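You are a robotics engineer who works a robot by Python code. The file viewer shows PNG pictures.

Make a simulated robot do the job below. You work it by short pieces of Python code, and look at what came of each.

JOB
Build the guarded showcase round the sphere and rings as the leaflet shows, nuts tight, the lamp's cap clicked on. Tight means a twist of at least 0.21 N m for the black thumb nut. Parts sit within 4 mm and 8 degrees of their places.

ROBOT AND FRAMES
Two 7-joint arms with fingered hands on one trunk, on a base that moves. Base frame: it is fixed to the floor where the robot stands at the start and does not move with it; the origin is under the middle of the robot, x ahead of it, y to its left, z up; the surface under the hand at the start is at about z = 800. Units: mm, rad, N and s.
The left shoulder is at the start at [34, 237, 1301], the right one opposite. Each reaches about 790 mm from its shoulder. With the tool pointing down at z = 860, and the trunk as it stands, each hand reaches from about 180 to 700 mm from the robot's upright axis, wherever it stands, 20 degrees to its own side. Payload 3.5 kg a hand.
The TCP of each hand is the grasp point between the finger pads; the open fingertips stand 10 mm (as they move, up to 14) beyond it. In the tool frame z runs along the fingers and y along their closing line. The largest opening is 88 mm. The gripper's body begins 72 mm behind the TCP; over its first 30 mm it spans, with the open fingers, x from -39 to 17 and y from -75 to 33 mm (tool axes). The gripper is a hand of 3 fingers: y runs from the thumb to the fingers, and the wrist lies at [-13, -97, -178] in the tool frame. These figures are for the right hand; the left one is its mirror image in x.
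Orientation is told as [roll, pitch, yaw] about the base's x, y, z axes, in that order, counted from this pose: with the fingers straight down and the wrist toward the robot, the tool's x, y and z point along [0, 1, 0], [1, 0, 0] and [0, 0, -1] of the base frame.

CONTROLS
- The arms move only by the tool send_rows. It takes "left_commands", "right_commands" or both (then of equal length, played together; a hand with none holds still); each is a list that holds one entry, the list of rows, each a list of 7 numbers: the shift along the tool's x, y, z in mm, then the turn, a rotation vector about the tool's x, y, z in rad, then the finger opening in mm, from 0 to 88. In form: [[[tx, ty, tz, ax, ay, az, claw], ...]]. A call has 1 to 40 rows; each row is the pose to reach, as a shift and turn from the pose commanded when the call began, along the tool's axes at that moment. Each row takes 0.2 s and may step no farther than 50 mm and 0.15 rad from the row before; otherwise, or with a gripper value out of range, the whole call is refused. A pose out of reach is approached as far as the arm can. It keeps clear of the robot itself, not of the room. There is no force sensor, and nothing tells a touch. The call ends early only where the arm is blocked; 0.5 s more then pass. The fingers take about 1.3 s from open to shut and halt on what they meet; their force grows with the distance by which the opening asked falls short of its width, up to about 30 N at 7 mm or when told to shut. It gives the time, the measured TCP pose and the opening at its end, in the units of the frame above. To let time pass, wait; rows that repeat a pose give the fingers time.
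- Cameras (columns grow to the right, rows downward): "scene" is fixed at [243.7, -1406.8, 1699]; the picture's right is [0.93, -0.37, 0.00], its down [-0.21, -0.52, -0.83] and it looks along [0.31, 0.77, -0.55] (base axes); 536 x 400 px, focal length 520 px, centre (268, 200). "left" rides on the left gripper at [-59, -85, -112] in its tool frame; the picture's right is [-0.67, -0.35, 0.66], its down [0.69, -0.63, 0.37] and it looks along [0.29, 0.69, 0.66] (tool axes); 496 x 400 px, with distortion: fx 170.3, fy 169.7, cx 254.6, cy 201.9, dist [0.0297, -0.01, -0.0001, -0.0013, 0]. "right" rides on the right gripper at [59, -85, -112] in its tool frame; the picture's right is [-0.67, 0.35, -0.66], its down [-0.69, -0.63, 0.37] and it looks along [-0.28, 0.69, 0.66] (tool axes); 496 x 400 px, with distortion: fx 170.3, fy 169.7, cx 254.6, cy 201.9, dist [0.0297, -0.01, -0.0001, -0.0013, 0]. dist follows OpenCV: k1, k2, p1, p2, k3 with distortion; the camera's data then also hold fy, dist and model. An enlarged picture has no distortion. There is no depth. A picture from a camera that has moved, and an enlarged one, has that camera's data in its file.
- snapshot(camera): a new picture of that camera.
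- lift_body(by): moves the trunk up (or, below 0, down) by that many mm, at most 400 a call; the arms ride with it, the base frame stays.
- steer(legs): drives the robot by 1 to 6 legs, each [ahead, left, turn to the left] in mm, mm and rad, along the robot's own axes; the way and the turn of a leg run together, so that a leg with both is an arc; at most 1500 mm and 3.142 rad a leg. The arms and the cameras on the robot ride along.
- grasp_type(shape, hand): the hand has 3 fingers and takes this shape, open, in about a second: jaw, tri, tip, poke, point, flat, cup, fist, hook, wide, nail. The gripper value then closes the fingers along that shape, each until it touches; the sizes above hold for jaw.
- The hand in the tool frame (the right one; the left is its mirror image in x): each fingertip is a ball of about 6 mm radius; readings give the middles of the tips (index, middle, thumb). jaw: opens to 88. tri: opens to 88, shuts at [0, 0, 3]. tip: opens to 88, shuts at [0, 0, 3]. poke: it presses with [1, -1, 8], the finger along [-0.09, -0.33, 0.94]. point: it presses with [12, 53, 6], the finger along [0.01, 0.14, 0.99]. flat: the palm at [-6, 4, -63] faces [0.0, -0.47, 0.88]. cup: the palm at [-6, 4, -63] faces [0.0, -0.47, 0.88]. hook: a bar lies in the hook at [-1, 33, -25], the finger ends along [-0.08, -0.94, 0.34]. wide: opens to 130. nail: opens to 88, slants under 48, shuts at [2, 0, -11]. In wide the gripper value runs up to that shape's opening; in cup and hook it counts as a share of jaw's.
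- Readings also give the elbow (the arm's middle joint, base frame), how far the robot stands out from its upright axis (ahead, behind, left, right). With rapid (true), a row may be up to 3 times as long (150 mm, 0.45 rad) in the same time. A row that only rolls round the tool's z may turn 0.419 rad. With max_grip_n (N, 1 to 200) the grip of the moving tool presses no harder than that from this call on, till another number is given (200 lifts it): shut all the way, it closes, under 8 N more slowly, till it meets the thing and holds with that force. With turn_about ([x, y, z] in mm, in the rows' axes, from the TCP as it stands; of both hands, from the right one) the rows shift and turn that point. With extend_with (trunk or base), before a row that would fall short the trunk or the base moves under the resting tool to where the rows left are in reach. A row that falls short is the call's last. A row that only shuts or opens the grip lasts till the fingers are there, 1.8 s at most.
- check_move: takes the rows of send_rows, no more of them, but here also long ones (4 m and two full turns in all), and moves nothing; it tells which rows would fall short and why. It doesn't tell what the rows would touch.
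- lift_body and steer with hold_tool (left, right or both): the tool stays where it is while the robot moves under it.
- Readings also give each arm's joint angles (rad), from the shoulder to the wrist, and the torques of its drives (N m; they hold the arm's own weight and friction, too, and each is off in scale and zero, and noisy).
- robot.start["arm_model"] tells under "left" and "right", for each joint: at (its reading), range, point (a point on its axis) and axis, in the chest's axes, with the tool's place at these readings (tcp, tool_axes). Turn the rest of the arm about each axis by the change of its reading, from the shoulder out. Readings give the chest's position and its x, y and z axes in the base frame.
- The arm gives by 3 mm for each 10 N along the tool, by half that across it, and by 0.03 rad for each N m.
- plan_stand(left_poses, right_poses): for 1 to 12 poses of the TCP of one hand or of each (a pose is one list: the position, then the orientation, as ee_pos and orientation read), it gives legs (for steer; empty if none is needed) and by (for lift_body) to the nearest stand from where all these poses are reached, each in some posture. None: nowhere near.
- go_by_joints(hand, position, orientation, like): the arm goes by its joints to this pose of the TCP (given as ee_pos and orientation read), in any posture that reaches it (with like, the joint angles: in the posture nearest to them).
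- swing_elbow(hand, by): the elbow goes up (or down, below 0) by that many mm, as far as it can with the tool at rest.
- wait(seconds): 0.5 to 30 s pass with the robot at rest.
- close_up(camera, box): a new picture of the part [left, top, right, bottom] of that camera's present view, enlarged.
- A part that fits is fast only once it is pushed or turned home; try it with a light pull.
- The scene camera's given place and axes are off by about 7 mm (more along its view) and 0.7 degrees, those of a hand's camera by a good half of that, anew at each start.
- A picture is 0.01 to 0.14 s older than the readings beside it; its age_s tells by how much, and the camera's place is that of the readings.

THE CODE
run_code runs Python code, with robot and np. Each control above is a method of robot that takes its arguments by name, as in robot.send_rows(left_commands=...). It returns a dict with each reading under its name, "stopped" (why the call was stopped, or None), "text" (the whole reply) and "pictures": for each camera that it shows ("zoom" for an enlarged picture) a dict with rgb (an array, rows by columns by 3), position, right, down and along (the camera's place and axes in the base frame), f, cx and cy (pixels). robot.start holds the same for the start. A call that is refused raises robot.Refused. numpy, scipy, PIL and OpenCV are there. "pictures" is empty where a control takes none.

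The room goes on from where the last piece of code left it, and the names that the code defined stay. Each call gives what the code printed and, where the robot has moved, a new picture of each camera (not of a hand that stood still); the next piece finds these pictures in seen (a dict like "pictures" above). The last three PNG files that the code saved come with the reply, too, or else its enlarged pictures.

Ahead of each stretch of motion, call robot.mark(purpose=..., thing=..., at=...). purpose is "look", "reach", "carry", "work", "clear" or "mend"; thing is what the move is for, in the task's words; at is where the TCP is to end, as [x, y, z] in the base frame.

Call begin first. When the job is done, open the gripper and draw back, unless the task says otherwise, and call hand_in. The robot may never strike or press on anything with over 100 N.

Request:
begin()

```text
The code runs in /workdir/runs/start0.
t: 0.0
left_ee_pos: [541.9, 144.4, 1222.7]
left_orientation: [0.0, 0.001, -0.002]
left_width: 87.7
left_shape: jaw
left_fingertips: [[-5.1, 48.6, 2.3], [8.0, 50.6, 3.2], [-0.3, -50.3, 0.3]]
left_joint angles: [1.051, 0.03, 0.11, 1.714, 1.225, -2.855, 1.44]
left_joint torques: [17.63, 1.96, 0.46, 2.33, -0.17, 0.14, 0.15]
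left_elbow: [300.4, 196.7, 1158.0]
right_ee_pos: [433.2, -284.4, 1051.4]
right_orientation: [0.0, 0.001, -0.002]
right_width: 87.8
right_shape: jaw
right_fingertips: [[4.9, 49.6, 1.9], [-8.0, 49.8, 3.4], [-0.2, -50.9, 0.0]]
right_joint angles: [0.305, 0.346, 0.108, 2.187, 1.159, -2.288, 1.016]
right_joint torques: [8.31, 4.11, 1.94, 3.63, -0.03, 0.11, 0.02]
right_elbow: [135.5, -340.0, 1029.3]
trunk travel left (down, up): [-366.0, 89.0]
robot x, y, heading: [-0.4, 0.2, -0.004]
stands out: [606.0, 230.0, 307.0, 401.0]
chest position: [-20.0, -0.4, 1290.6]
chest axes: [[0.9997, 0.0, -0.0247], [0.0, 1.0, 0.0007], [0.0247, -0.0007, 0.9997]]
at 0 s; pictures: scene, right, left
```

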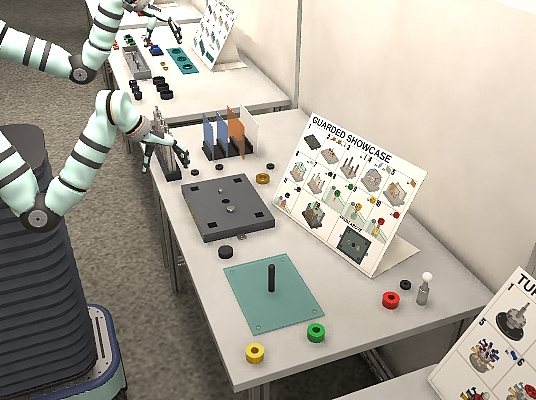

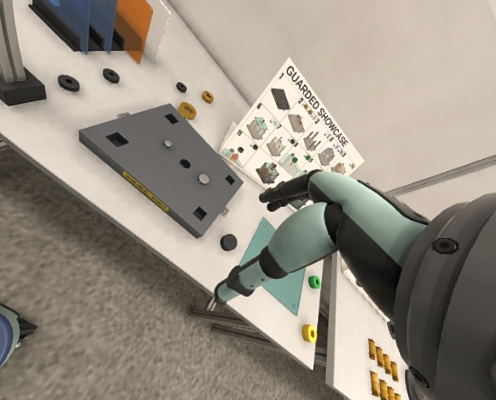

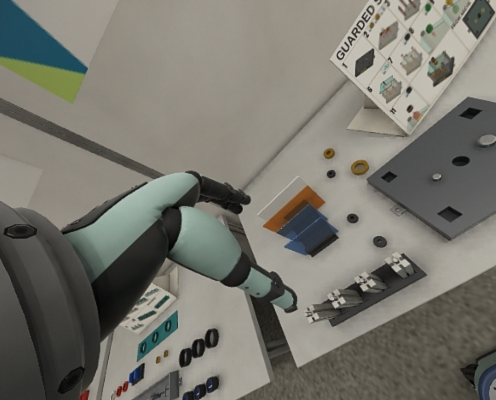

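```python
from PIL import Image
import cv2
print(robot.start.keys())
for k,p in robot.start['pictures'].items():
    print(k,{a:b for a,b in p.items() if a!='rgb'})
print(robot.start['arm_model'])
r=robot.close_up(camera='scene',box=[270,105,430,285])
print(r['text']); print({a:b for a,b in r['pictures']['zoom'].items() if a!='rgb'}, r['pictures']['zoom']['rgb'].shape)
```

```text
dict_keys(['stopped', 'text', 't', 'left_ee_pos', 'left_orientation', 'left_width', 'left_shape', 'left_fingertips', 'left_joint angles', 'left_joint torques', 'left_elbow', 'right_ee_pos', 'right_orientation', 'right_width', 'right_shape', 'right_fingertips', 'right_joint angles', 'right_joint torques', 'right_elbow', 'trunk travel left (down, up)', 'robot x, y, heading', 'stands out', 'chest position', 'chest axes', 'pictures', 'arm_model'])
scene {'position': array([  243.7, -1406.8,  1699. ]), 'right': array([ 0.9283, -0.3718,  0.    ]), 'down': array([-0.2063, -0.515 , -0.832 ]), 'along': array([ 0.3094,  0.7724, -0.5547]), 'f': 520.5, 'cx': 268.0, 'cy': 200.0, 'age_s': 0.059}
right {'position': array([ 347.5, -224.5, 1164.4]), 'right': array([ 0.3497, -0.6699,  0.655 ]), 'down': array([-0.6301, -0.6855, -0.3647]), 'along': array([ 0.6933, -0.2852, -0.6618]), 'f': 170.3, 'cx': 254.6, 'cy': 201.9, 'fy': 169.7, 'dist': array([ 0.0297, -0.01  , -0.0001, -0.0013,  0.    ]), 'model': 'radial', 'age_s': 0.039}
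left {'position': array([ 457.4,   84.2, 1335.1]), 'right': array([-0.35  , -0.6703, -0.6544]), 'down': array([-0.6304,  0.6852, -0.3647]), 'along': array([ 0.6928,  0.285 , -0.6624]), 'f': 170.3, 'cx': 254.6, 'cy': 201.9, 'fy': 169.7, 'dist': array([ 0.0297, -0.01  , -0.0001, -0.0013,  0.    ]), 'model': 'radial', 'age_s': 0.041}
{'left': {'at': [1.05121, 0.02985, 0.10961, 1.71391, 1.22505, -2.85484, 1.44007], 'range': [[-1.15192, 2.96706], [-0.40143, 2.56563], [-2.56563, 2.56563], [0.03491, 2.51327], [-2.86234, 2.86234], [-2.86234, 2.86234], [-3.00197, 3.00197]], 'point': [[37.1, 173.9, 1.0], [54.3, 238.3, 10.6], [130.0, 228.0, -37.6], [321.5, 199.7, -125.9], [383.5, 183.8, -54.4], [459.7, 158.2, 122.6], [493.9, 158.2, 79.5]], 'axis': [[0.0006, -0.9555, -0.2949], [0.4947, -0.256, 0.8305], [-0.8377, 0.1139, 0.5341], [-0.1758, -0.9822, -0.0663], [-0.3922, 0.1316, -0.9104], [-0.9834, -0.1132, -0.1421], [-0.6218, 0.0002, 0.7832]], 'slides': [False, False, False, False, False, False, False], 'tcp': [561.1, 145.4, -52.7], 'tool_axes': [[-0.0004, 1.0, -0.0005], [0.9997, 0.0004, 0.0253], [0.0253, -0.0005, -0.9997]]}, 'right': {'at': [0.30578, 0.34645, 0.10873, 2.18742, 1.15942, -2.28725, 1.01631], 'range': [[-1.15192, 2.96706], [-0.40143, 2.56563], [-2.56563, 2.56563], [0.03491, 2.51327], [-2.86234, 2.86234], [-2.86234, 2.86234], [-3.00197, 3.00197]], 'point': [[37.1, -172.2, 1.3], [43.1, -239.3, 2.2], [70.4, -268.8, -78.7], [161.5, -338.0, -258.1], [239.0, -329.6, -202.1], [355.0, -295.1, -50.0], [389.2, -295.1, -93.1]], 'axis': [[-0.0007, -0.9551, 0.2962], [-0.953, -0.0891, -0.2897], [0.3027, -0.3264, -0.8954], [-0.1181, -0.9451, 0.3046], [0.5965, 0.1777, 0.7827], [0.8875, -0.456, 0.0662], [0.6217, -0.0005, -0.7833]], 'slides': [False, False, False, False, False, False, False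], 'tcp': [456.3, -282.5, -225.3], 'tool_axes': [[0.0001, 1.0, -0.0005], [0.9997, -0.0001, 0.0251], [0.0251, -0.0005, -0.9997]]}}
2.22 times; it has an f, cx and cy of its own
{'position': array([  243.7, -1406.8,  1699. ]), 'right': array([ 0.9283, -0.3718,  0.    ]), 'down': array([-0.2063, -0.515 , -0.832 ]), 'along': array([ 0.3094,  0.7724, -0.5547]), 'f': 1156.7, 'cx': 85.8, 'cy': 211.1, 'age_s': 0.059} (400, 536, 3)
at 0 s; pictures: 002_zoom.png
```

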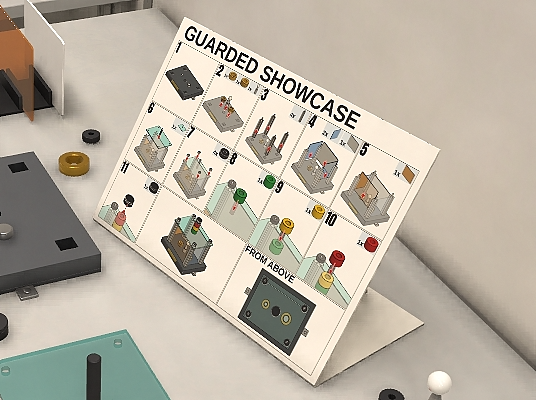

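```python
def mosaic(cam, box, Z=6):
    # returns big picture with scale Z for box
    W,H=(536,400) if cam=='scene' else (496,400)
    w,h=W/Z,H/Z
    l,t,r_,b=box
    out=np.zeros((int((b-t)*Z),int((r_-l)*Z),3),np.uint8)
    y=t
    while y<b:
        x=l
        while x<r_:
            x0=min(x,W-w); y0=min(y,H-h)
            z=robot.close_up(camera=cam,box=[x0,y0,x0+w,y0+h])['pictures']['zoom']
            base=robot.start['pictures']['scene']
            s=z['f']/base['f']
            # zoom px u -> base px (u-cx)/s+cx0 -> out
            A=np.array([[Z/s,0,Z*(-z['cx']/s+base['cx']-l)],[0,Z/s,Z*(-z['cy']/s+base['cy']-t)]])
            wimg=cv2.warpAffine(z['rgb'],A,(out.shape[1],out.shape[0]),flags=cv2.INTER_CUBIC)
            m=cv2.warpAffine(np.ones(z['rgb'].shape[:2],np.uint8)*255,A,(out.shape[1],out.shape[0]),flags=cv2.INTER_NEAREST)
            m=cv2.erode(m,np.ones((5,5),np.uint8))
            out[m>0]=wimg[m>0]
            x+=w-3
        y+=h-3
    return out
M=mosaic('scene',[130,80,460,385])
print(M.shape)
Image.fromarray(M).save('full.png')
Image.fromarray(M[150:1250,800:1850]).save('leaf.png')
```

```text
(1830, 1980, 3)
at 0 s; pictures: full.png, leaf.png
```

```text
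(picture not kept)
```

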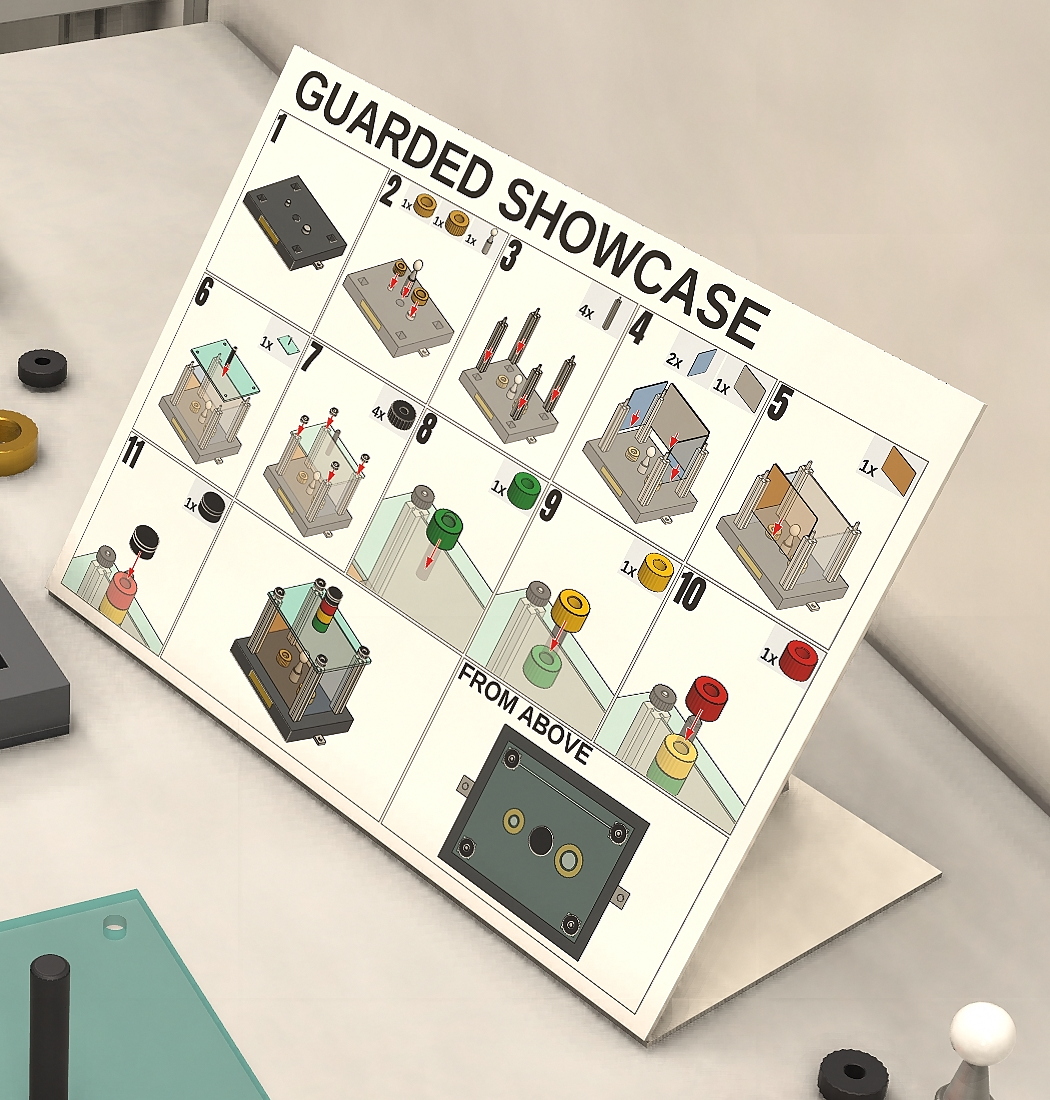

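```python
src=np.float32([[1094,196],[1784,552],[1447,1190],[848,738]])
dst=np.float32([[0,0],[2400,0],[2400,1900],[0,1900]])
Hh=cv2.getPerspectiveTransform(src,dst)
L=cv2.warpPerspective(M,Hh,(2400,1900),flags=cv2.INTER_CUBIC)
Image.fromarray(L[200:800,:]).resize((2000,500)).save('l1.png')
Image.fromarray(L[750:1900,:]).resize((2000,958)).save('l2.png')
```

```text
at 0 s; pictures: l1.png, l2.png
```

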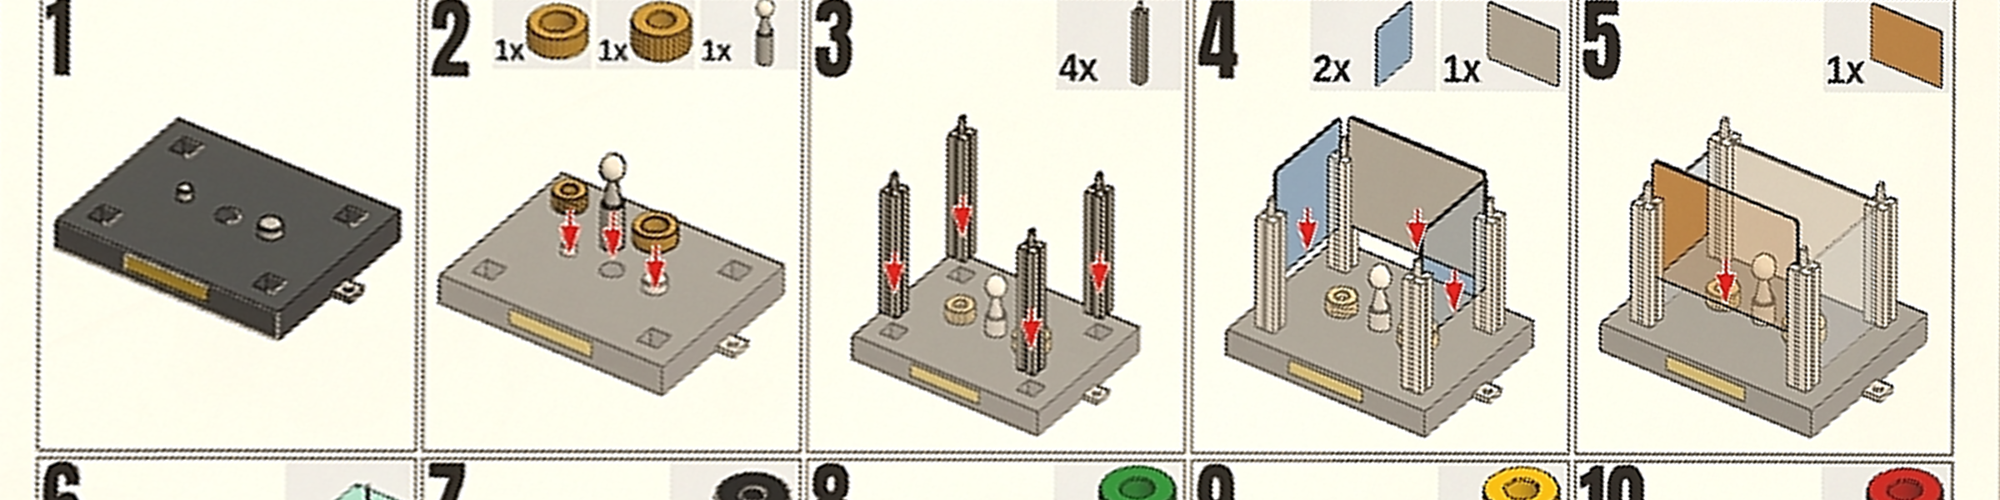

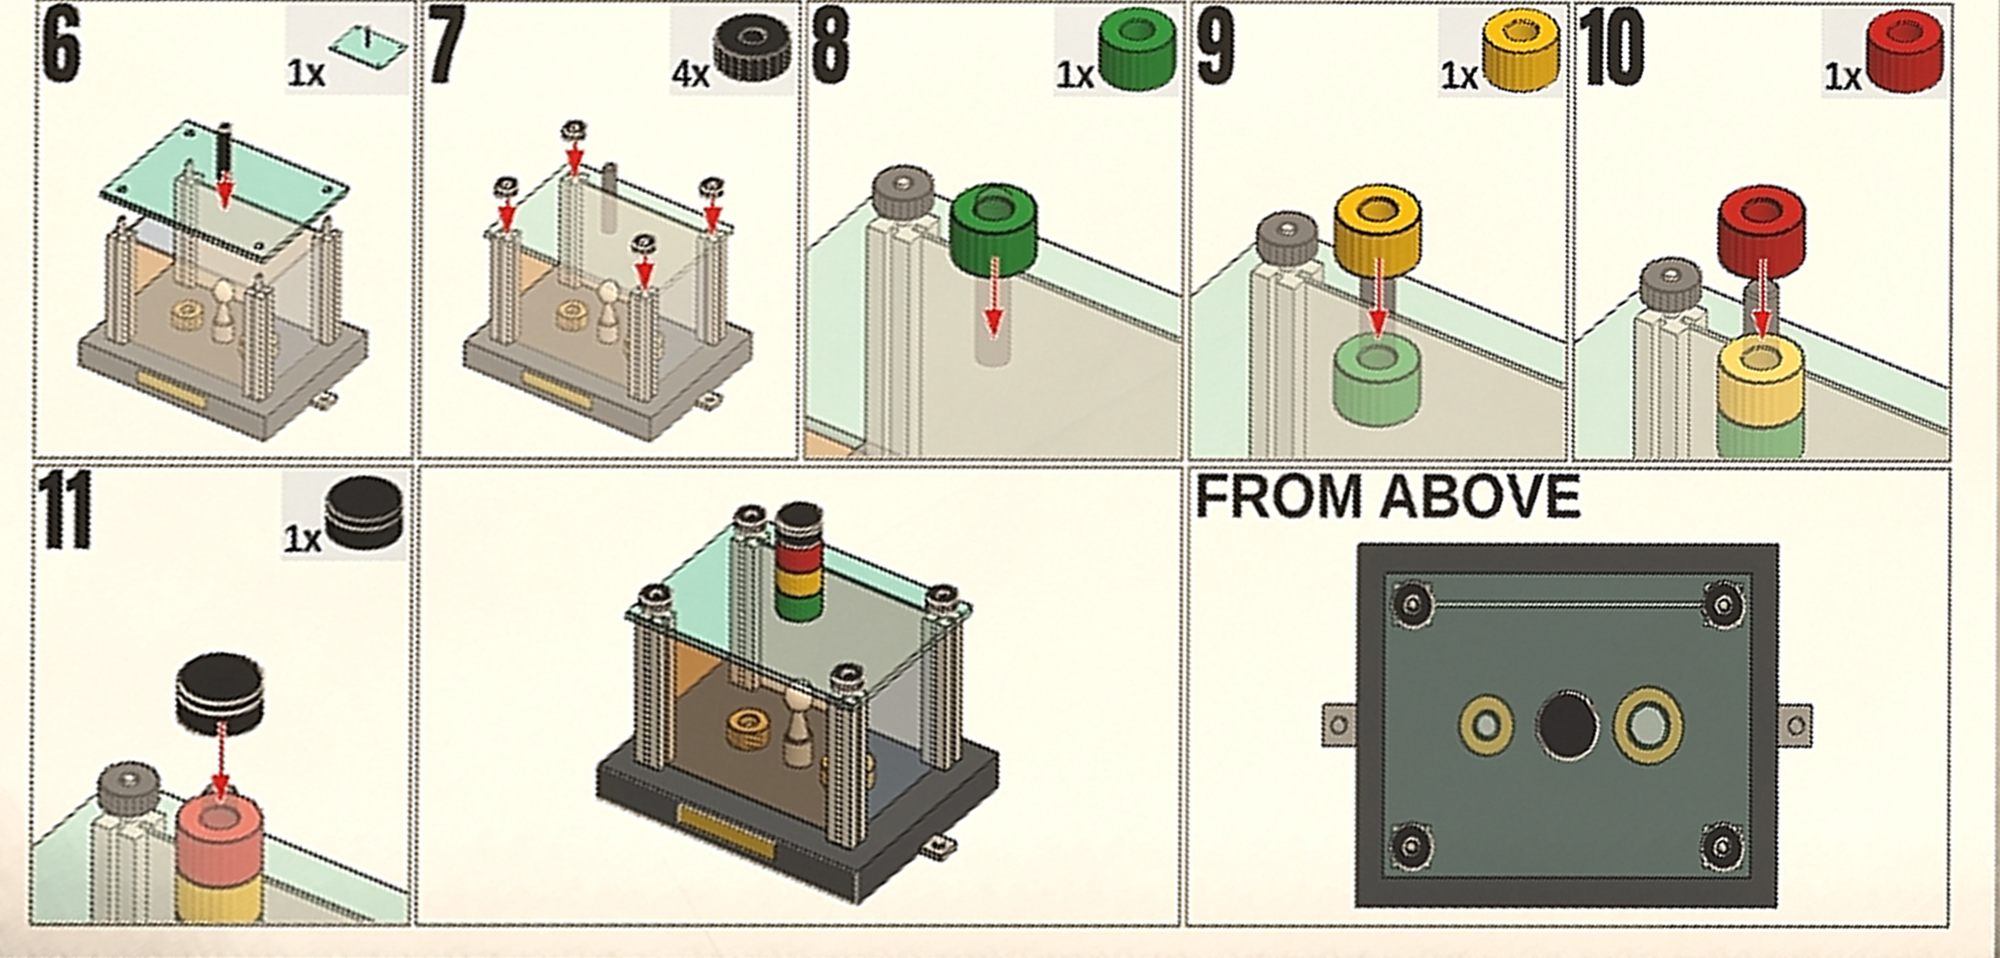

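```python
def info(p): return {a:b for a,b in p.items() if a!='rgb'}
z1=robot.close_up(camera='left',box=[250,130,496,330])['pictures']['zoom']; print(info(z1),z1['rgb'].shape)
z2=robot.close_up(camera='left',box=[300,235,430,340])['pictures']['zoom']; print(info(z2))
z3=robot.close_up(camera='right',box=[70,70,260,250])['pictures']['zoom']; print(info(z3))
for i,z in enumerate([z1,z2,z3]):
    Image.fromarray(cv2.resize(z['rgb'],None,fx=2,fy=2,interpolation=cv2.INTER_CUBIC)).save(f'z{i}.png')
import inspect
print([m for m in dir(robot) if not m.startswith('_')])
```

```text
{'position': array([ 457.4,   84.2, 1335.1]), 'right': array([-0.35  , -0.6703, -0.6544]), 'down': array([-0.6304,  0.6852, -0.3647]), 'along': array([ 0.6928,  0.285 , -0.6624]), 'f': 336.7, 'cx': 14.8, 'cy': 141.7, 'age_s': 0.041} (394, 496, 3)
{'position': array([ 457.4,   84.2, 1335.1]), 'right': array([-0.35  , -0.6703, -0.6544]), 'down': array([-0.6304,  0.6852, -0.3647]), 'along': array([ 0.6928,  0.285 , -0.6624]), 'f': 646.5, 'cx': -164.8, 'cy': -123.9, 'age_s': 0.041}
{'position': array([ 347.5, -224.5, 1164.4]), 'right': array([ 0.3497, -0.6699,  0.655 ]), 'down': array([-0.6301, -0.6855, -0.3647]), 'along': array([ 0.6933, -0.2852, -0.6618]), 'f': 375.9, 'cx': 440.5, 'cy': 287.9, 'age_s': 0.039}
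['Refused', 'start']
at 0 s; pictures: z0.png, z1.png, z2.png
```

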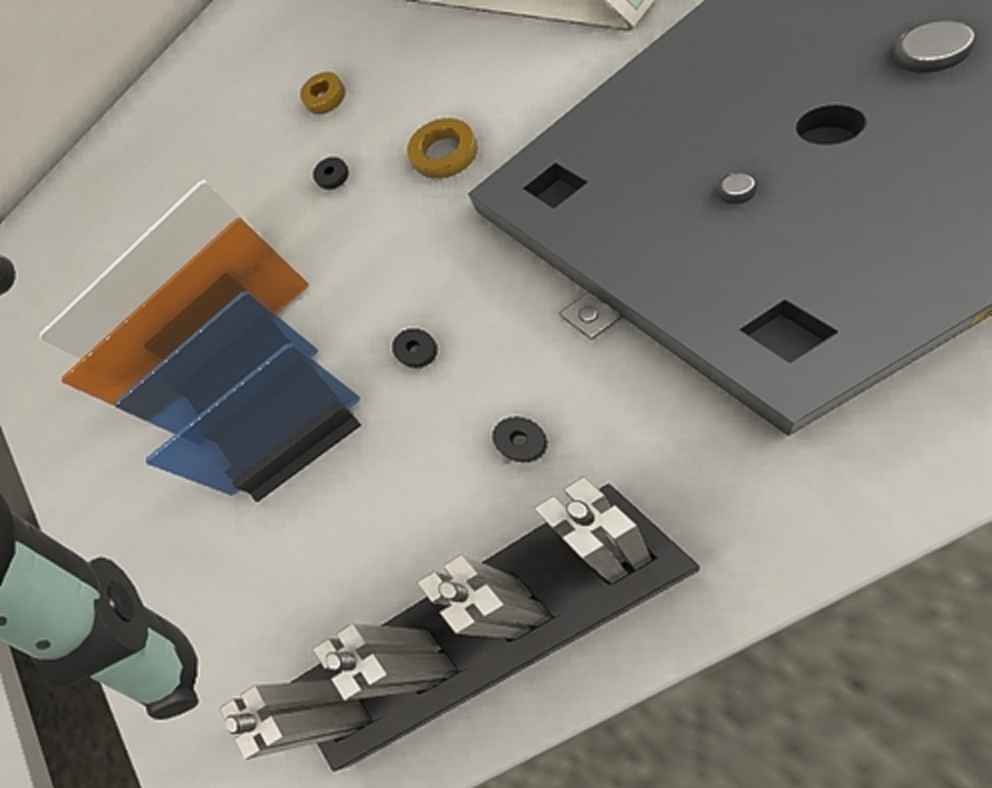

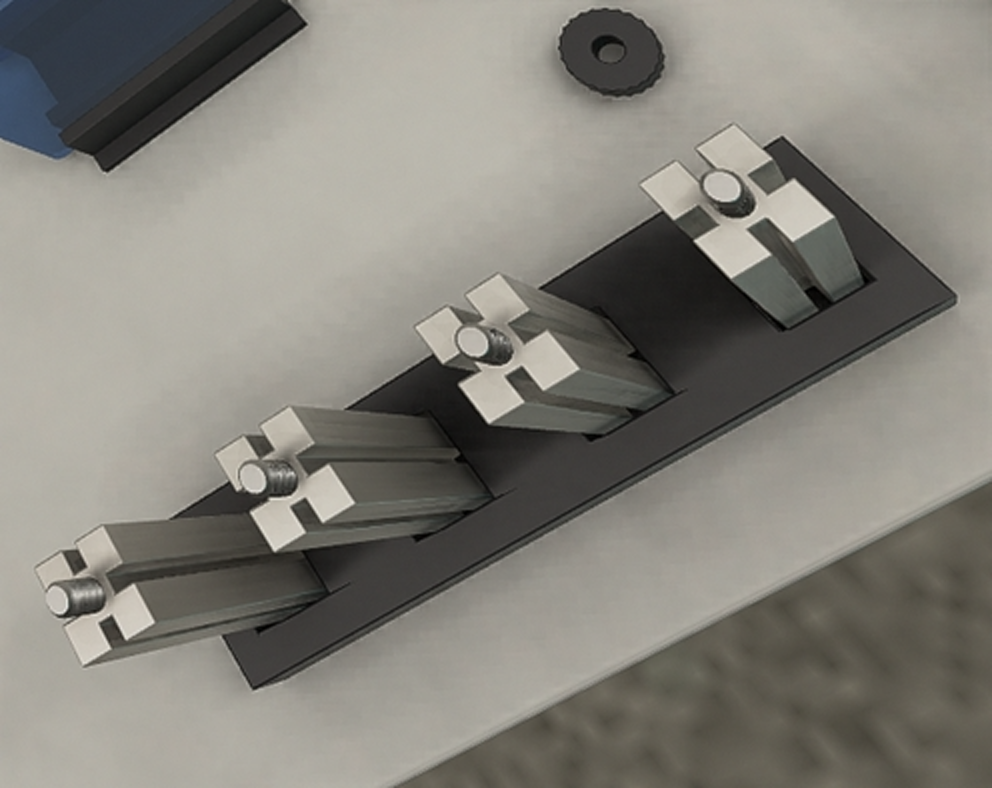

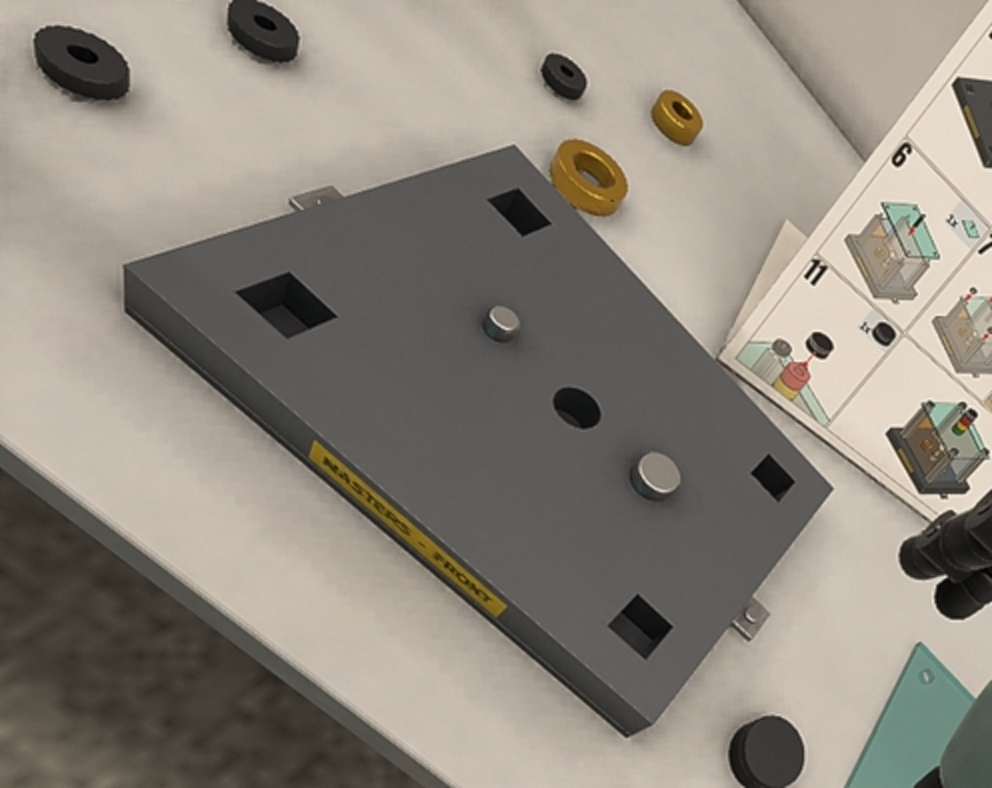

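```python
import time, pickle
from scipy.spatial.transform import Rotation as Rot
from scipy.optimize import least_squares
np.set_printoptions(precision=2,suppress=True,linewidth=160)
def grab(cam, box, Z=6):
    W,H=(536,400) if cam=='scene' else (496,400)
    f0=520.5 if cam=='scene' else 170.3
    w,h=W/Z,H/Z
    l,t,r_,b=box
    l=max(l,0);t=max(t,0);r_=min(r_,W);b=min(b,H)
    nx=max(1,int(np.ceil((r_-l-w)/(w*0.88)))+1); ny=max(1,int(np.ceil((b-t-h)/(h*0.88)))+1)
    xs=np.linspace(l,r_-w,nx) if nx>1 else [min(max((l+r_-w)/2,0),W-w)]
    ys=np.linspace(t,b-h,ny) if ny>1 else [min(max((t+b-h)/2,0),H-h)]
    tiles=[robot.close_up(camera=cam,box=[float(x),float(y),float(x+w),float(y+h)])['pictures']['zoom'] for y in ys for x in xs]
    F=f0*Z
    x0=min(-z['cx']/z['f']*F for z in tiles); x1=max((z['rgb'].shape[1]-z['cx'])/z['f']*F for z in tiles)
    y0=min(-z['cy']/z['f']*F for z in tiles); y1=max((z['rgb'].shape[0]-z['cy'])/z['f']*F for z in tiles)
    out=np.zeros((int(y1-y0),int(x1-x0),3),np.uint8)
    for z in tiles:
        s=F/z['f']
        # continuous coords (pixel centre at +0.5)
        A=np.array([[s,0,s*(0.5-z['cx'])-x0-0.5],[0,s,s*(0.5-z['cy'])-y0-0.5]])
        wi=cv2.warpAffine(z['rgb'],A,(out.shape[1],out.shape[0]),flags=cv2.INTER_CUBIC,borderMode=cv2.BORDER_REPLICATE)
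        m=cv2.warpAffine(np.full(z['rgb'].shape[:2],255,np.uint8),A,(out.shape[1],out.shape[0]),flags=cv2.INTER_NEAREST)
        out[m>0]=wi[m>0]
    z=tiles[0]
    return dict(rgb=out,f=F,cx=-x0,cy=-y0,position=z['position'].copy(),right=z['right'].copy(),down=z['down'].copy(),along=z['along'].copy(),cam=cam)
t0=time.time()
S0=grab('scene',[100,60,470,390]); print(time.time()-t0)
L0=grab('left',[230,60,496,345]); R0=grab('right',[0,0,340,360]); print(time.time()-t0)
pickle.dump((S0,L0,R0),open('start.pkl','wb'))
Image.fromarray(L0['rgb']).save('L0.png');Image.fromarray(R0['rgb']).save('R0.png')
print(L0['rgb'].shape,R0['rgb'].shape,S0['rgb'].shape)
```

```text
36.13201451301575
91.68196129798889
(1709, 1599, 3) (2205, 2091, 3) (1979, 2220, 3)
at 0 s; pictures: L0.png
```

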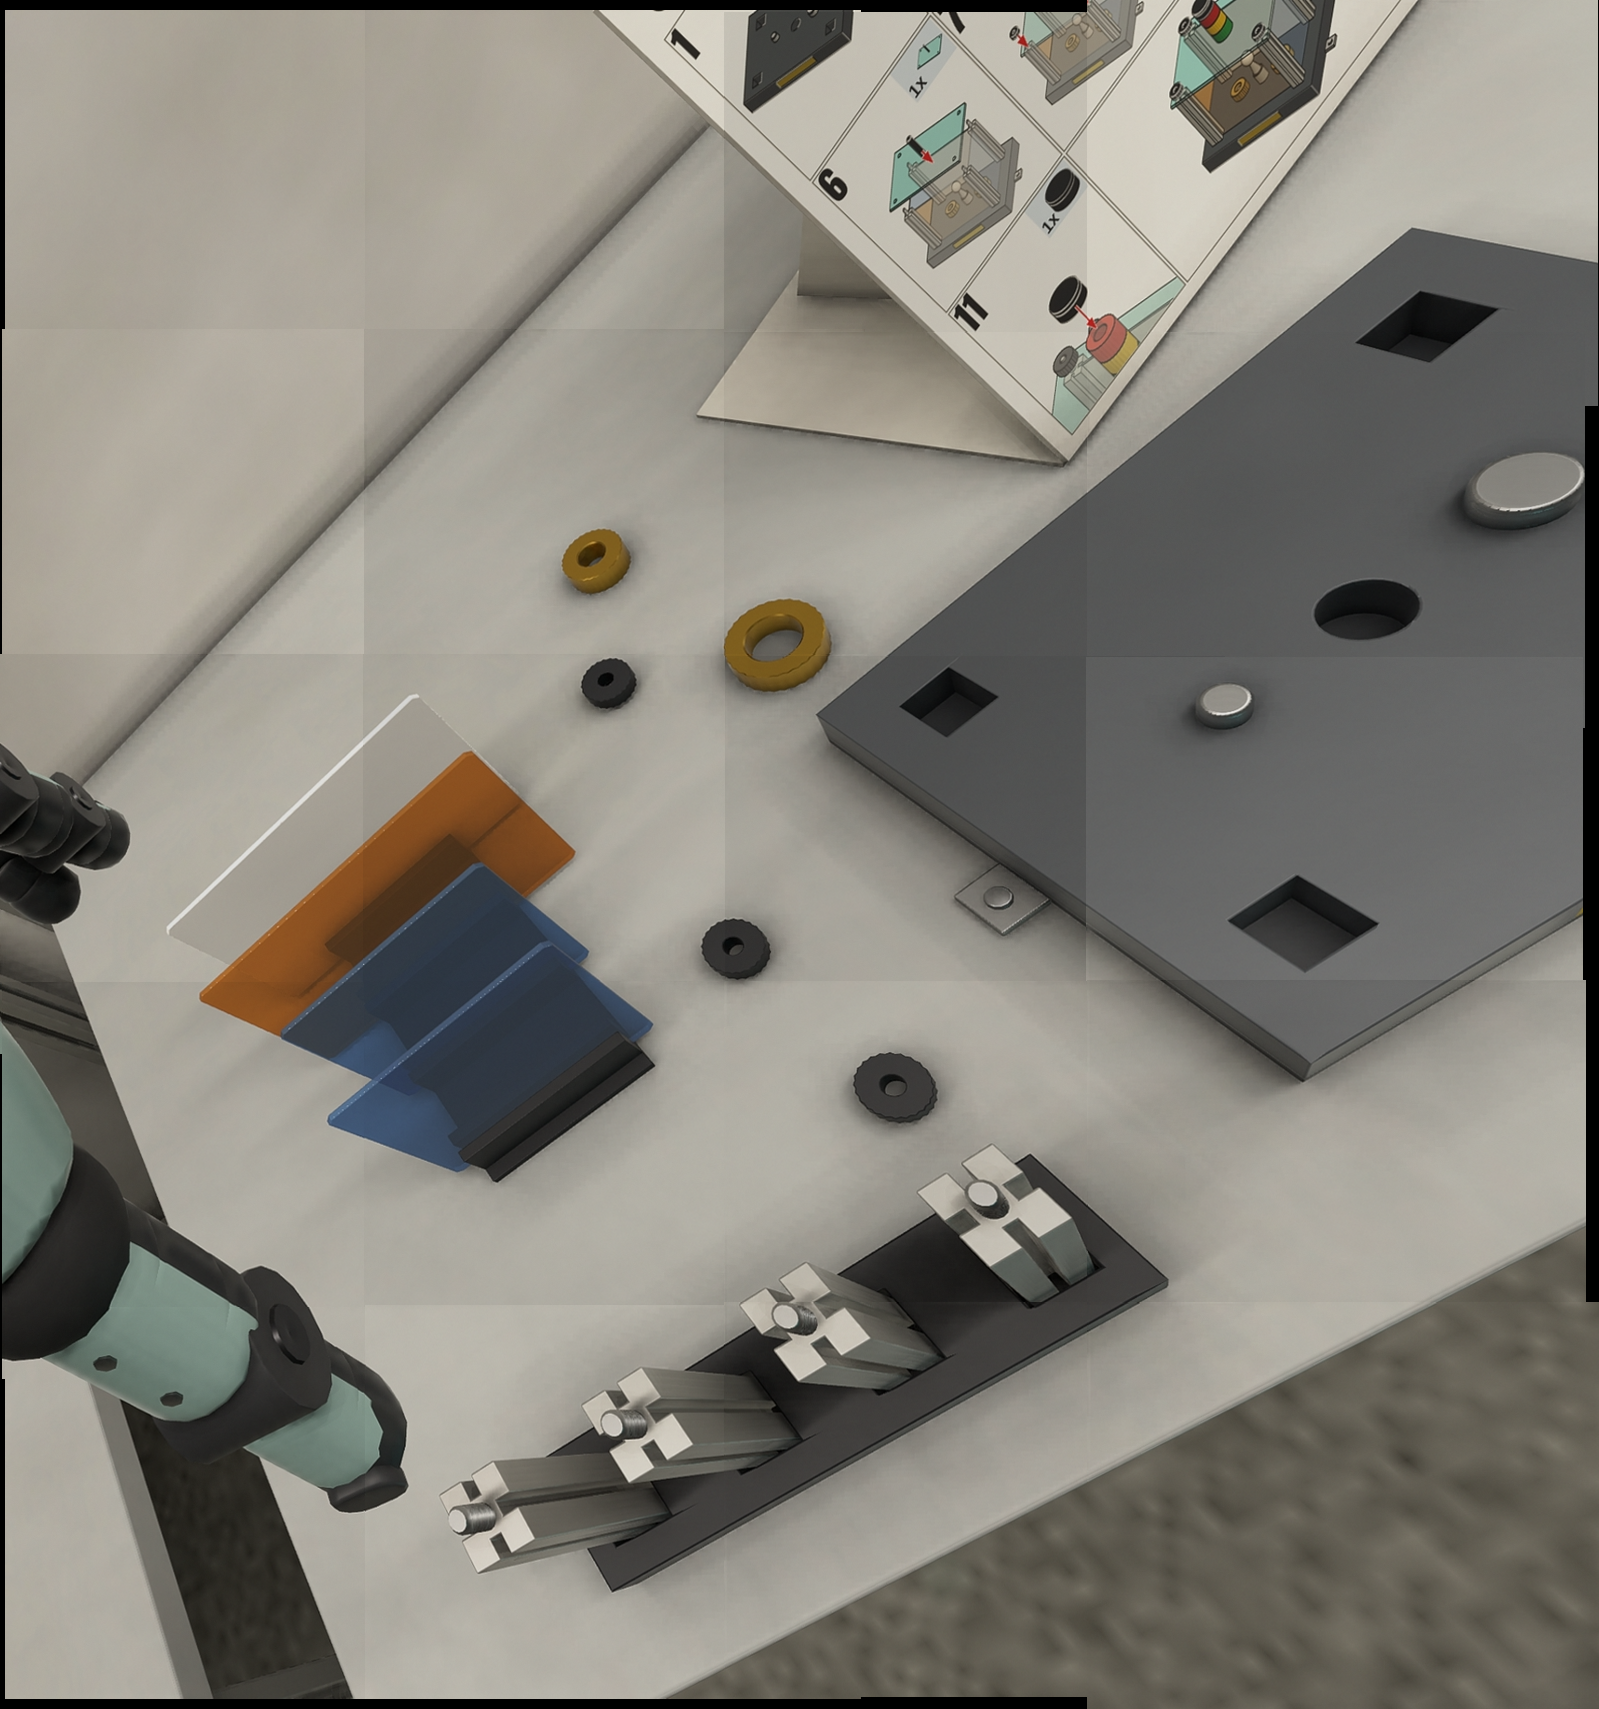

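```python
Image.fromarray(R0['rgb'][:1300,:1700]).save('R0a.png')
Image.fromarray(R0['rgb'][1000:,1000:]).save('R0b.png')
print(info(S0))
```

```text
{'f': 3123.0, 'cx': 1008.1519413121476, 'cy': 839.9917328890027, 'position': array([  243.7, -1406.8,  1699. ]), 'right': array([ 0.93, -0.37,  0.  ]), 'down': array([-0.21, -0.52, -0.83]), 'along': array([ 0.31,  0.77, -0.55]), 'cam': 'scene'}
at 0 s; pictures: R0a.png, R0b.png
```

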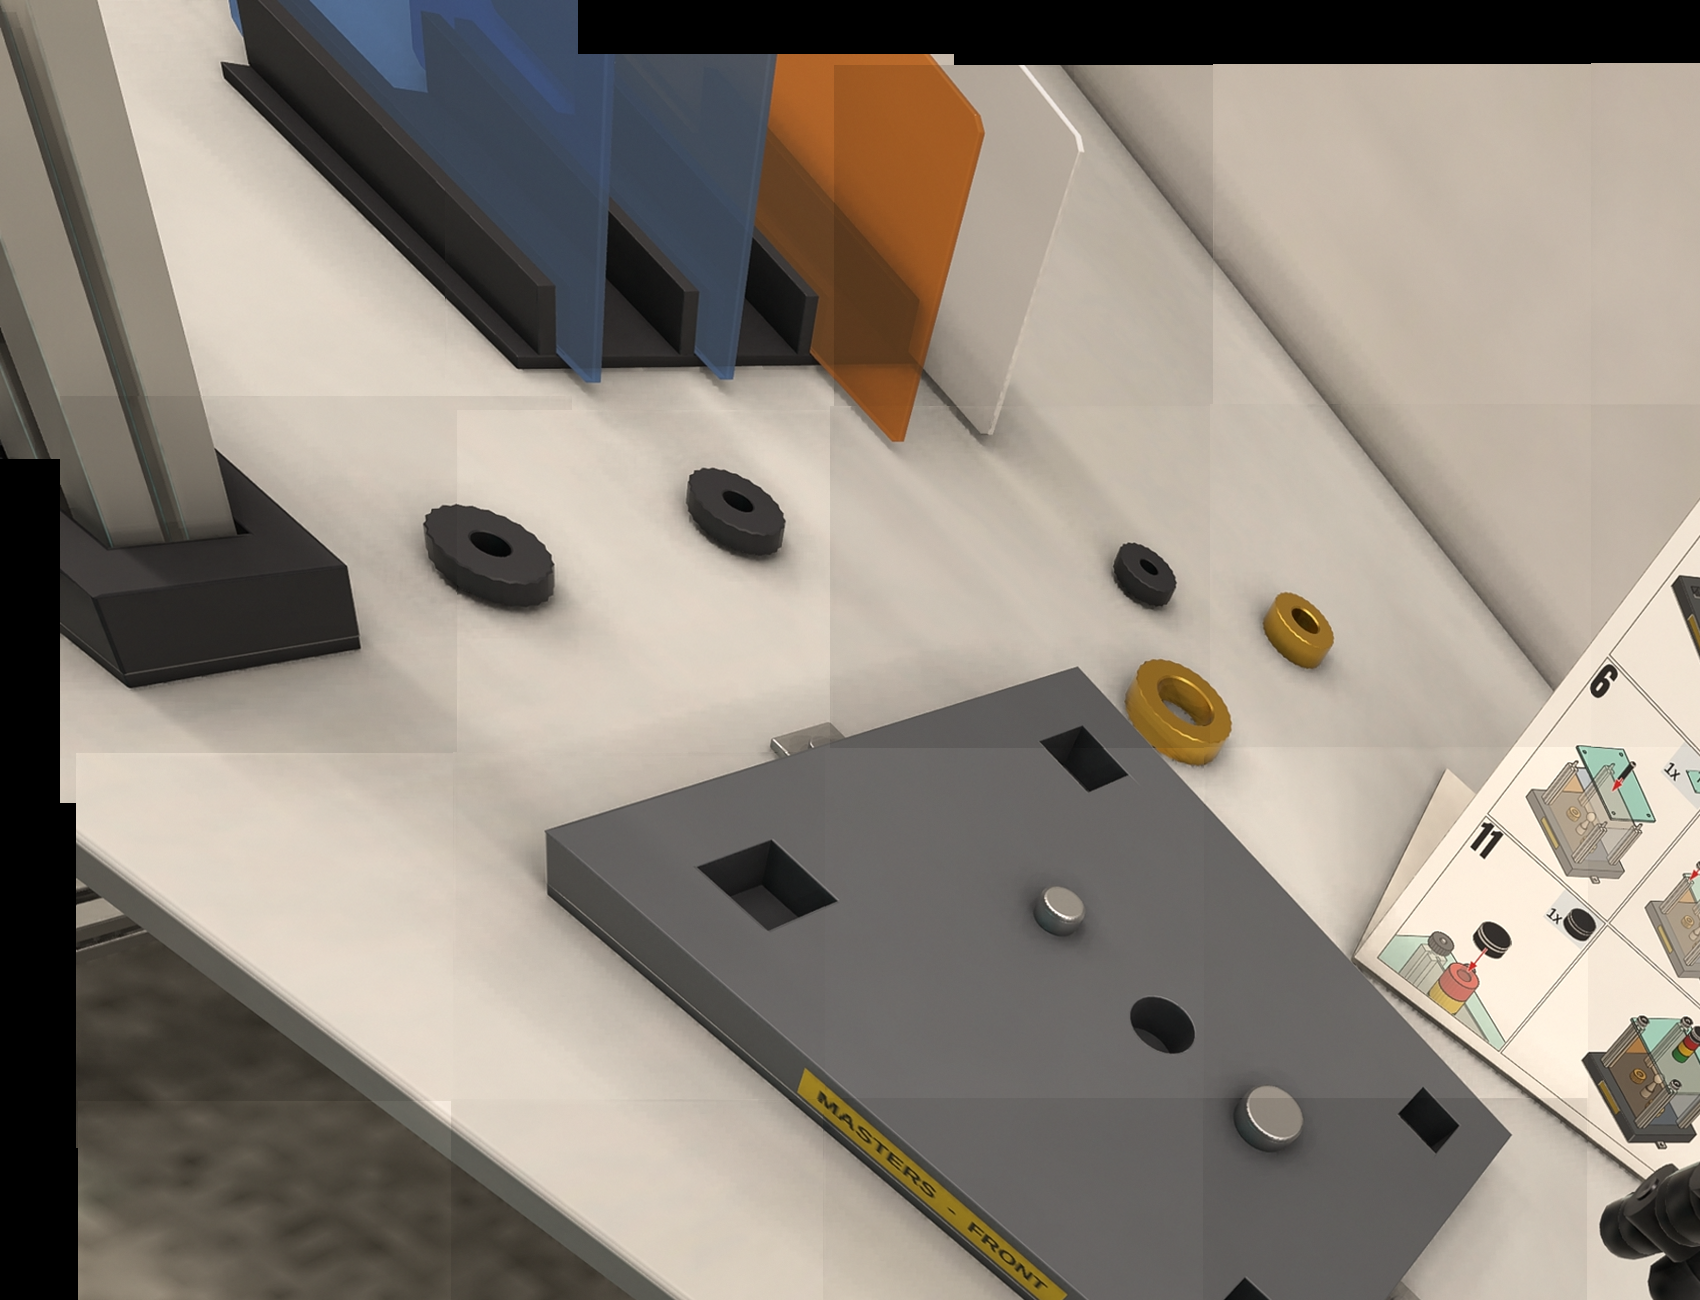

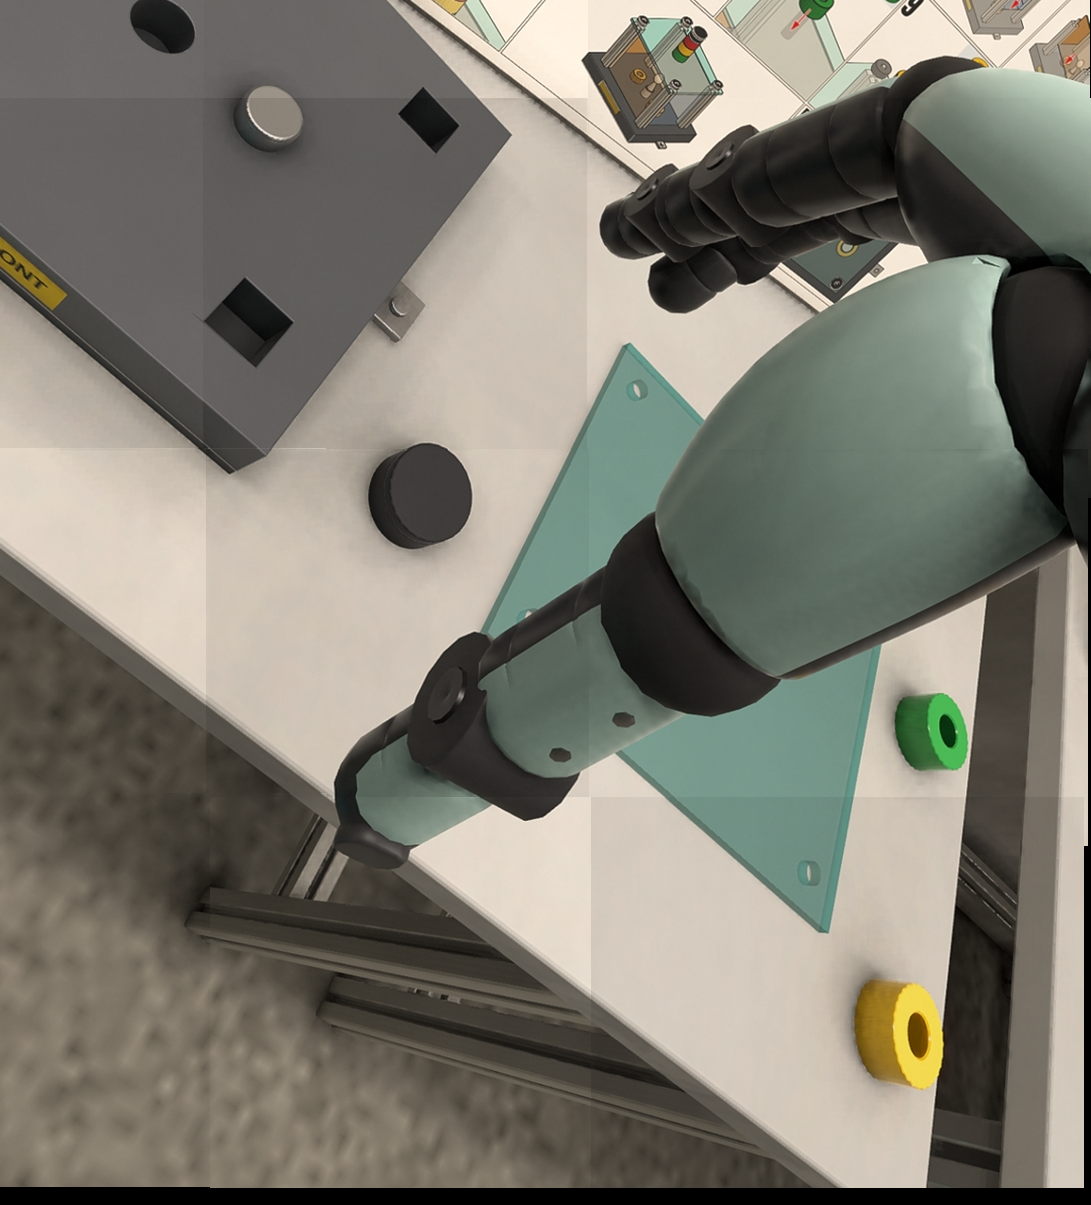

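```python
R_DOWN=np.array([[0,1,0],[1,0,0],[0,0,-1.]]).T
def Rori(o): return Rot.from_euler('xyz',o).as_matrix()@R_DOWN
def ori(R): return Rot.from_matrix(R@R_DOWN.T).as_euler('xyz')
def camR(p): 
    A=np.array([p['right'],p['down'],p['along']]).T
    u,s,vt=np.linalg.svd(A); return u@vt
CAL={'scene':np.zeros(6),'left':np.zeros(6),'right':np.zeros(6)}
def pose(p,cal=None):
    c=(cal or CAL)[p['cam']]
    R=p.get('R')
    if R is None: R=p['R']=camR(p)
    pos=p['position']+R@c[:3]; R2=R@Rot.from_rotvec(c[3:]).as_matrix()
    if 'dp' in p and cal is None:
        d=p['dp']; pos=pos+d[:3]; R2=Rot.from_rotvec(d[3:]).as_matrix()@R2
    return pos,R2
def proj(p,X,cal=None):
    o,R=pose(p,cal); Y=(np.asarray(X,float)-o)@R
    return np.stack([p['f']*Y[...,0]/Y[...,2]+p['cx']-0.5,p['f']*Y[...,1]/Y[...,2]+p['cy']-0.5],-1)
def ray(p,uv):
    o,R=pose(p); uv=np.asarray(uv,float)
    d=np.stack([(uv[...,0]+0.5-p['cx'])/p['f'],(uv[...,1]+0.5-p['cy'])/p['f'],np.ones(uv.shape[:-1])],-1)@R.T
    return o,d/np.linalg.norm(d,axis=-1,keepdims=True)
def onz(p,uv,z):
    o,d=ray(p,uv); return o+d*((z-o[2])/d[...,2:3])
def tri(*obs):
    A=np.zeros((3,3));b=np.zeros(3);rs=[]
    for p,uv in obs:
        o,d=ray(p,uv);Q=np.eye(3)-np.outer(d,d);A+=Q;b+=Q@o;rs.append((o,Q))
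    X=np.linalg.solve(A,b); return X,np.array([np.linalg.norm(Q@(X-o)) for o,Q in rs])
SM=dict(S0); SM['rgb']=M; SM['cx']=828.5; SM['cy']=720.5
dM=np.array([S0['cx']-828.5,S0['cy']-720.5])
sg={'FL':(-1,1),'BL':(1,1),'BR':(1,-1),'FR':(-1,-1)}
obs={'S':{'P':dict(FL=(306,631),BL=(686,559),BR=(869,834),FR=(443,928)),
 'FL':dict(FL=(359,643),BL=(408,636),BR=(417,660),FR=(368,668)),'BL':dict(FL=(616,593),BL=(662,586),BR=(674,609),FR=(628,617)),
 'FR':dict(FL=(462,859),BL=(516,850),BR=(526,880),FR=(473,889)),'BR':dict(FL=(743,799),BL=(793,790),BR=(808,818),FR=(758,827))},
 'L':{'P':dict(BL=(817,715),FL=(1307,1063),BR=(1412,228)),'BL':dict(BL=(900,706),BR=(948,667),FR=(998,697),FL=(947,737)),
 'FL':dict(BL=(1228,921),BR=(1297,875),FR=(1379,923),FL=(1304,972)),'BR':dict(BL=(1356,343),BR=(1421,291),FR=(1499,309),FL=(1432,362))},
 'R':{'P':dict(FL=(546,831),BL=(1077,667),BR=(1511,1134),FR=(1266,1454)),'FL':dict(FL=(697,868),BL=(771,840),BR=(837,900),FR=(770,930)),
 'BL':dict(FL=(1040,742),BL=(1082,726),BR=(1128,774),FR=(1089,792)),'BR':dict(FL=(1398,1117),BL=(1423,1087),BR=(1459,1125),FR=(1436,1153)),
 'FR':dict(FL=(1204,1320),BL=(1246,1277),BR=(1293,1322),FR=(1256,1366))}}
views={'S':SM,'L':L0,'R':R0}
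def Rz(a): return Rot.from_rotvec([0,0,a]).as_matrix()
def platept(q,g,c):
    x,y,z,a,hx,hy,sx,sy,sh=q
    if g=='P': v=np.array([sg[c][0]*hx,sg[c][1]*hy,0])
    else: v=np.array([sg[g][0]*sx+sg[c][0]*sh,sg[g][1]*sy+sg[c][1]*sh,0])
    return np.array([x,y,z])+Rz(a)@v
def res(v):
    cal={'scene':v[:6],'left':v[6:12],'right':v[12:18]};q=v[18:];r=[]
    for k,o in obs.items():
        for g,cs in o.items():
            for c,uv in cs.items(): r+=list((proj(views[k],platept(q,g,c),cal)-uv)/0.8)
    r+=list(v[:3]/[4,4,7])+list(v[3:6]/0.007)
    for c in (v[6:12],v[12:18]): r+=list(c[:3]/2.4)+list(c[3:]/0.004)
    return np.array(r)
s=least_squares(res,np.r_[np.zeros(18),550,-100,820,0,100,120,70,90,12],x_scale='jac')
print(s.x[:18].reshape(3,6)*[1,1,1,1e3,1e3,1e3]); print(s.x[18:],s.x[21]); print(np.std(s.fun[:-18]), s.fun[-18:])
print(np.sqrt(np.diag(np.linalg.inv(s.jac.T@s.jac)))[18:])
CAL={'scene':s.x[:6],'left':s.x[6:12],'right':s.x[12:18]}; PQ=s.x[18:]
```

```text
[[ 1.15 -4.09 -4.44 -5.52  7.26 -2.71]
 [ 1.48 -1.41  1.98  0.24  0.87 -0.59]
 [-1.42  0.52 -2.08 -1.98 -4.51 -2.2 ]]
[ 617.11 -168.11  829.68   -0.02  104.69  135.19   70.02  100.26   12.23] -0.02025410155785313
1.336700781245109 [ 0.29 -1.02 -0.63 -0.79  1.04 -0.39  0.62 -0.59  0.83  0.06  0.22 -0.15 -0.59  0.22 -0.87 -0.5  -1.13 -0.55]
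[2.04 1.76 2.46 0.   0.47 0.58 0.31 0.43 0.06]
at 0 s; pictures: none, as the robot has not moved
```

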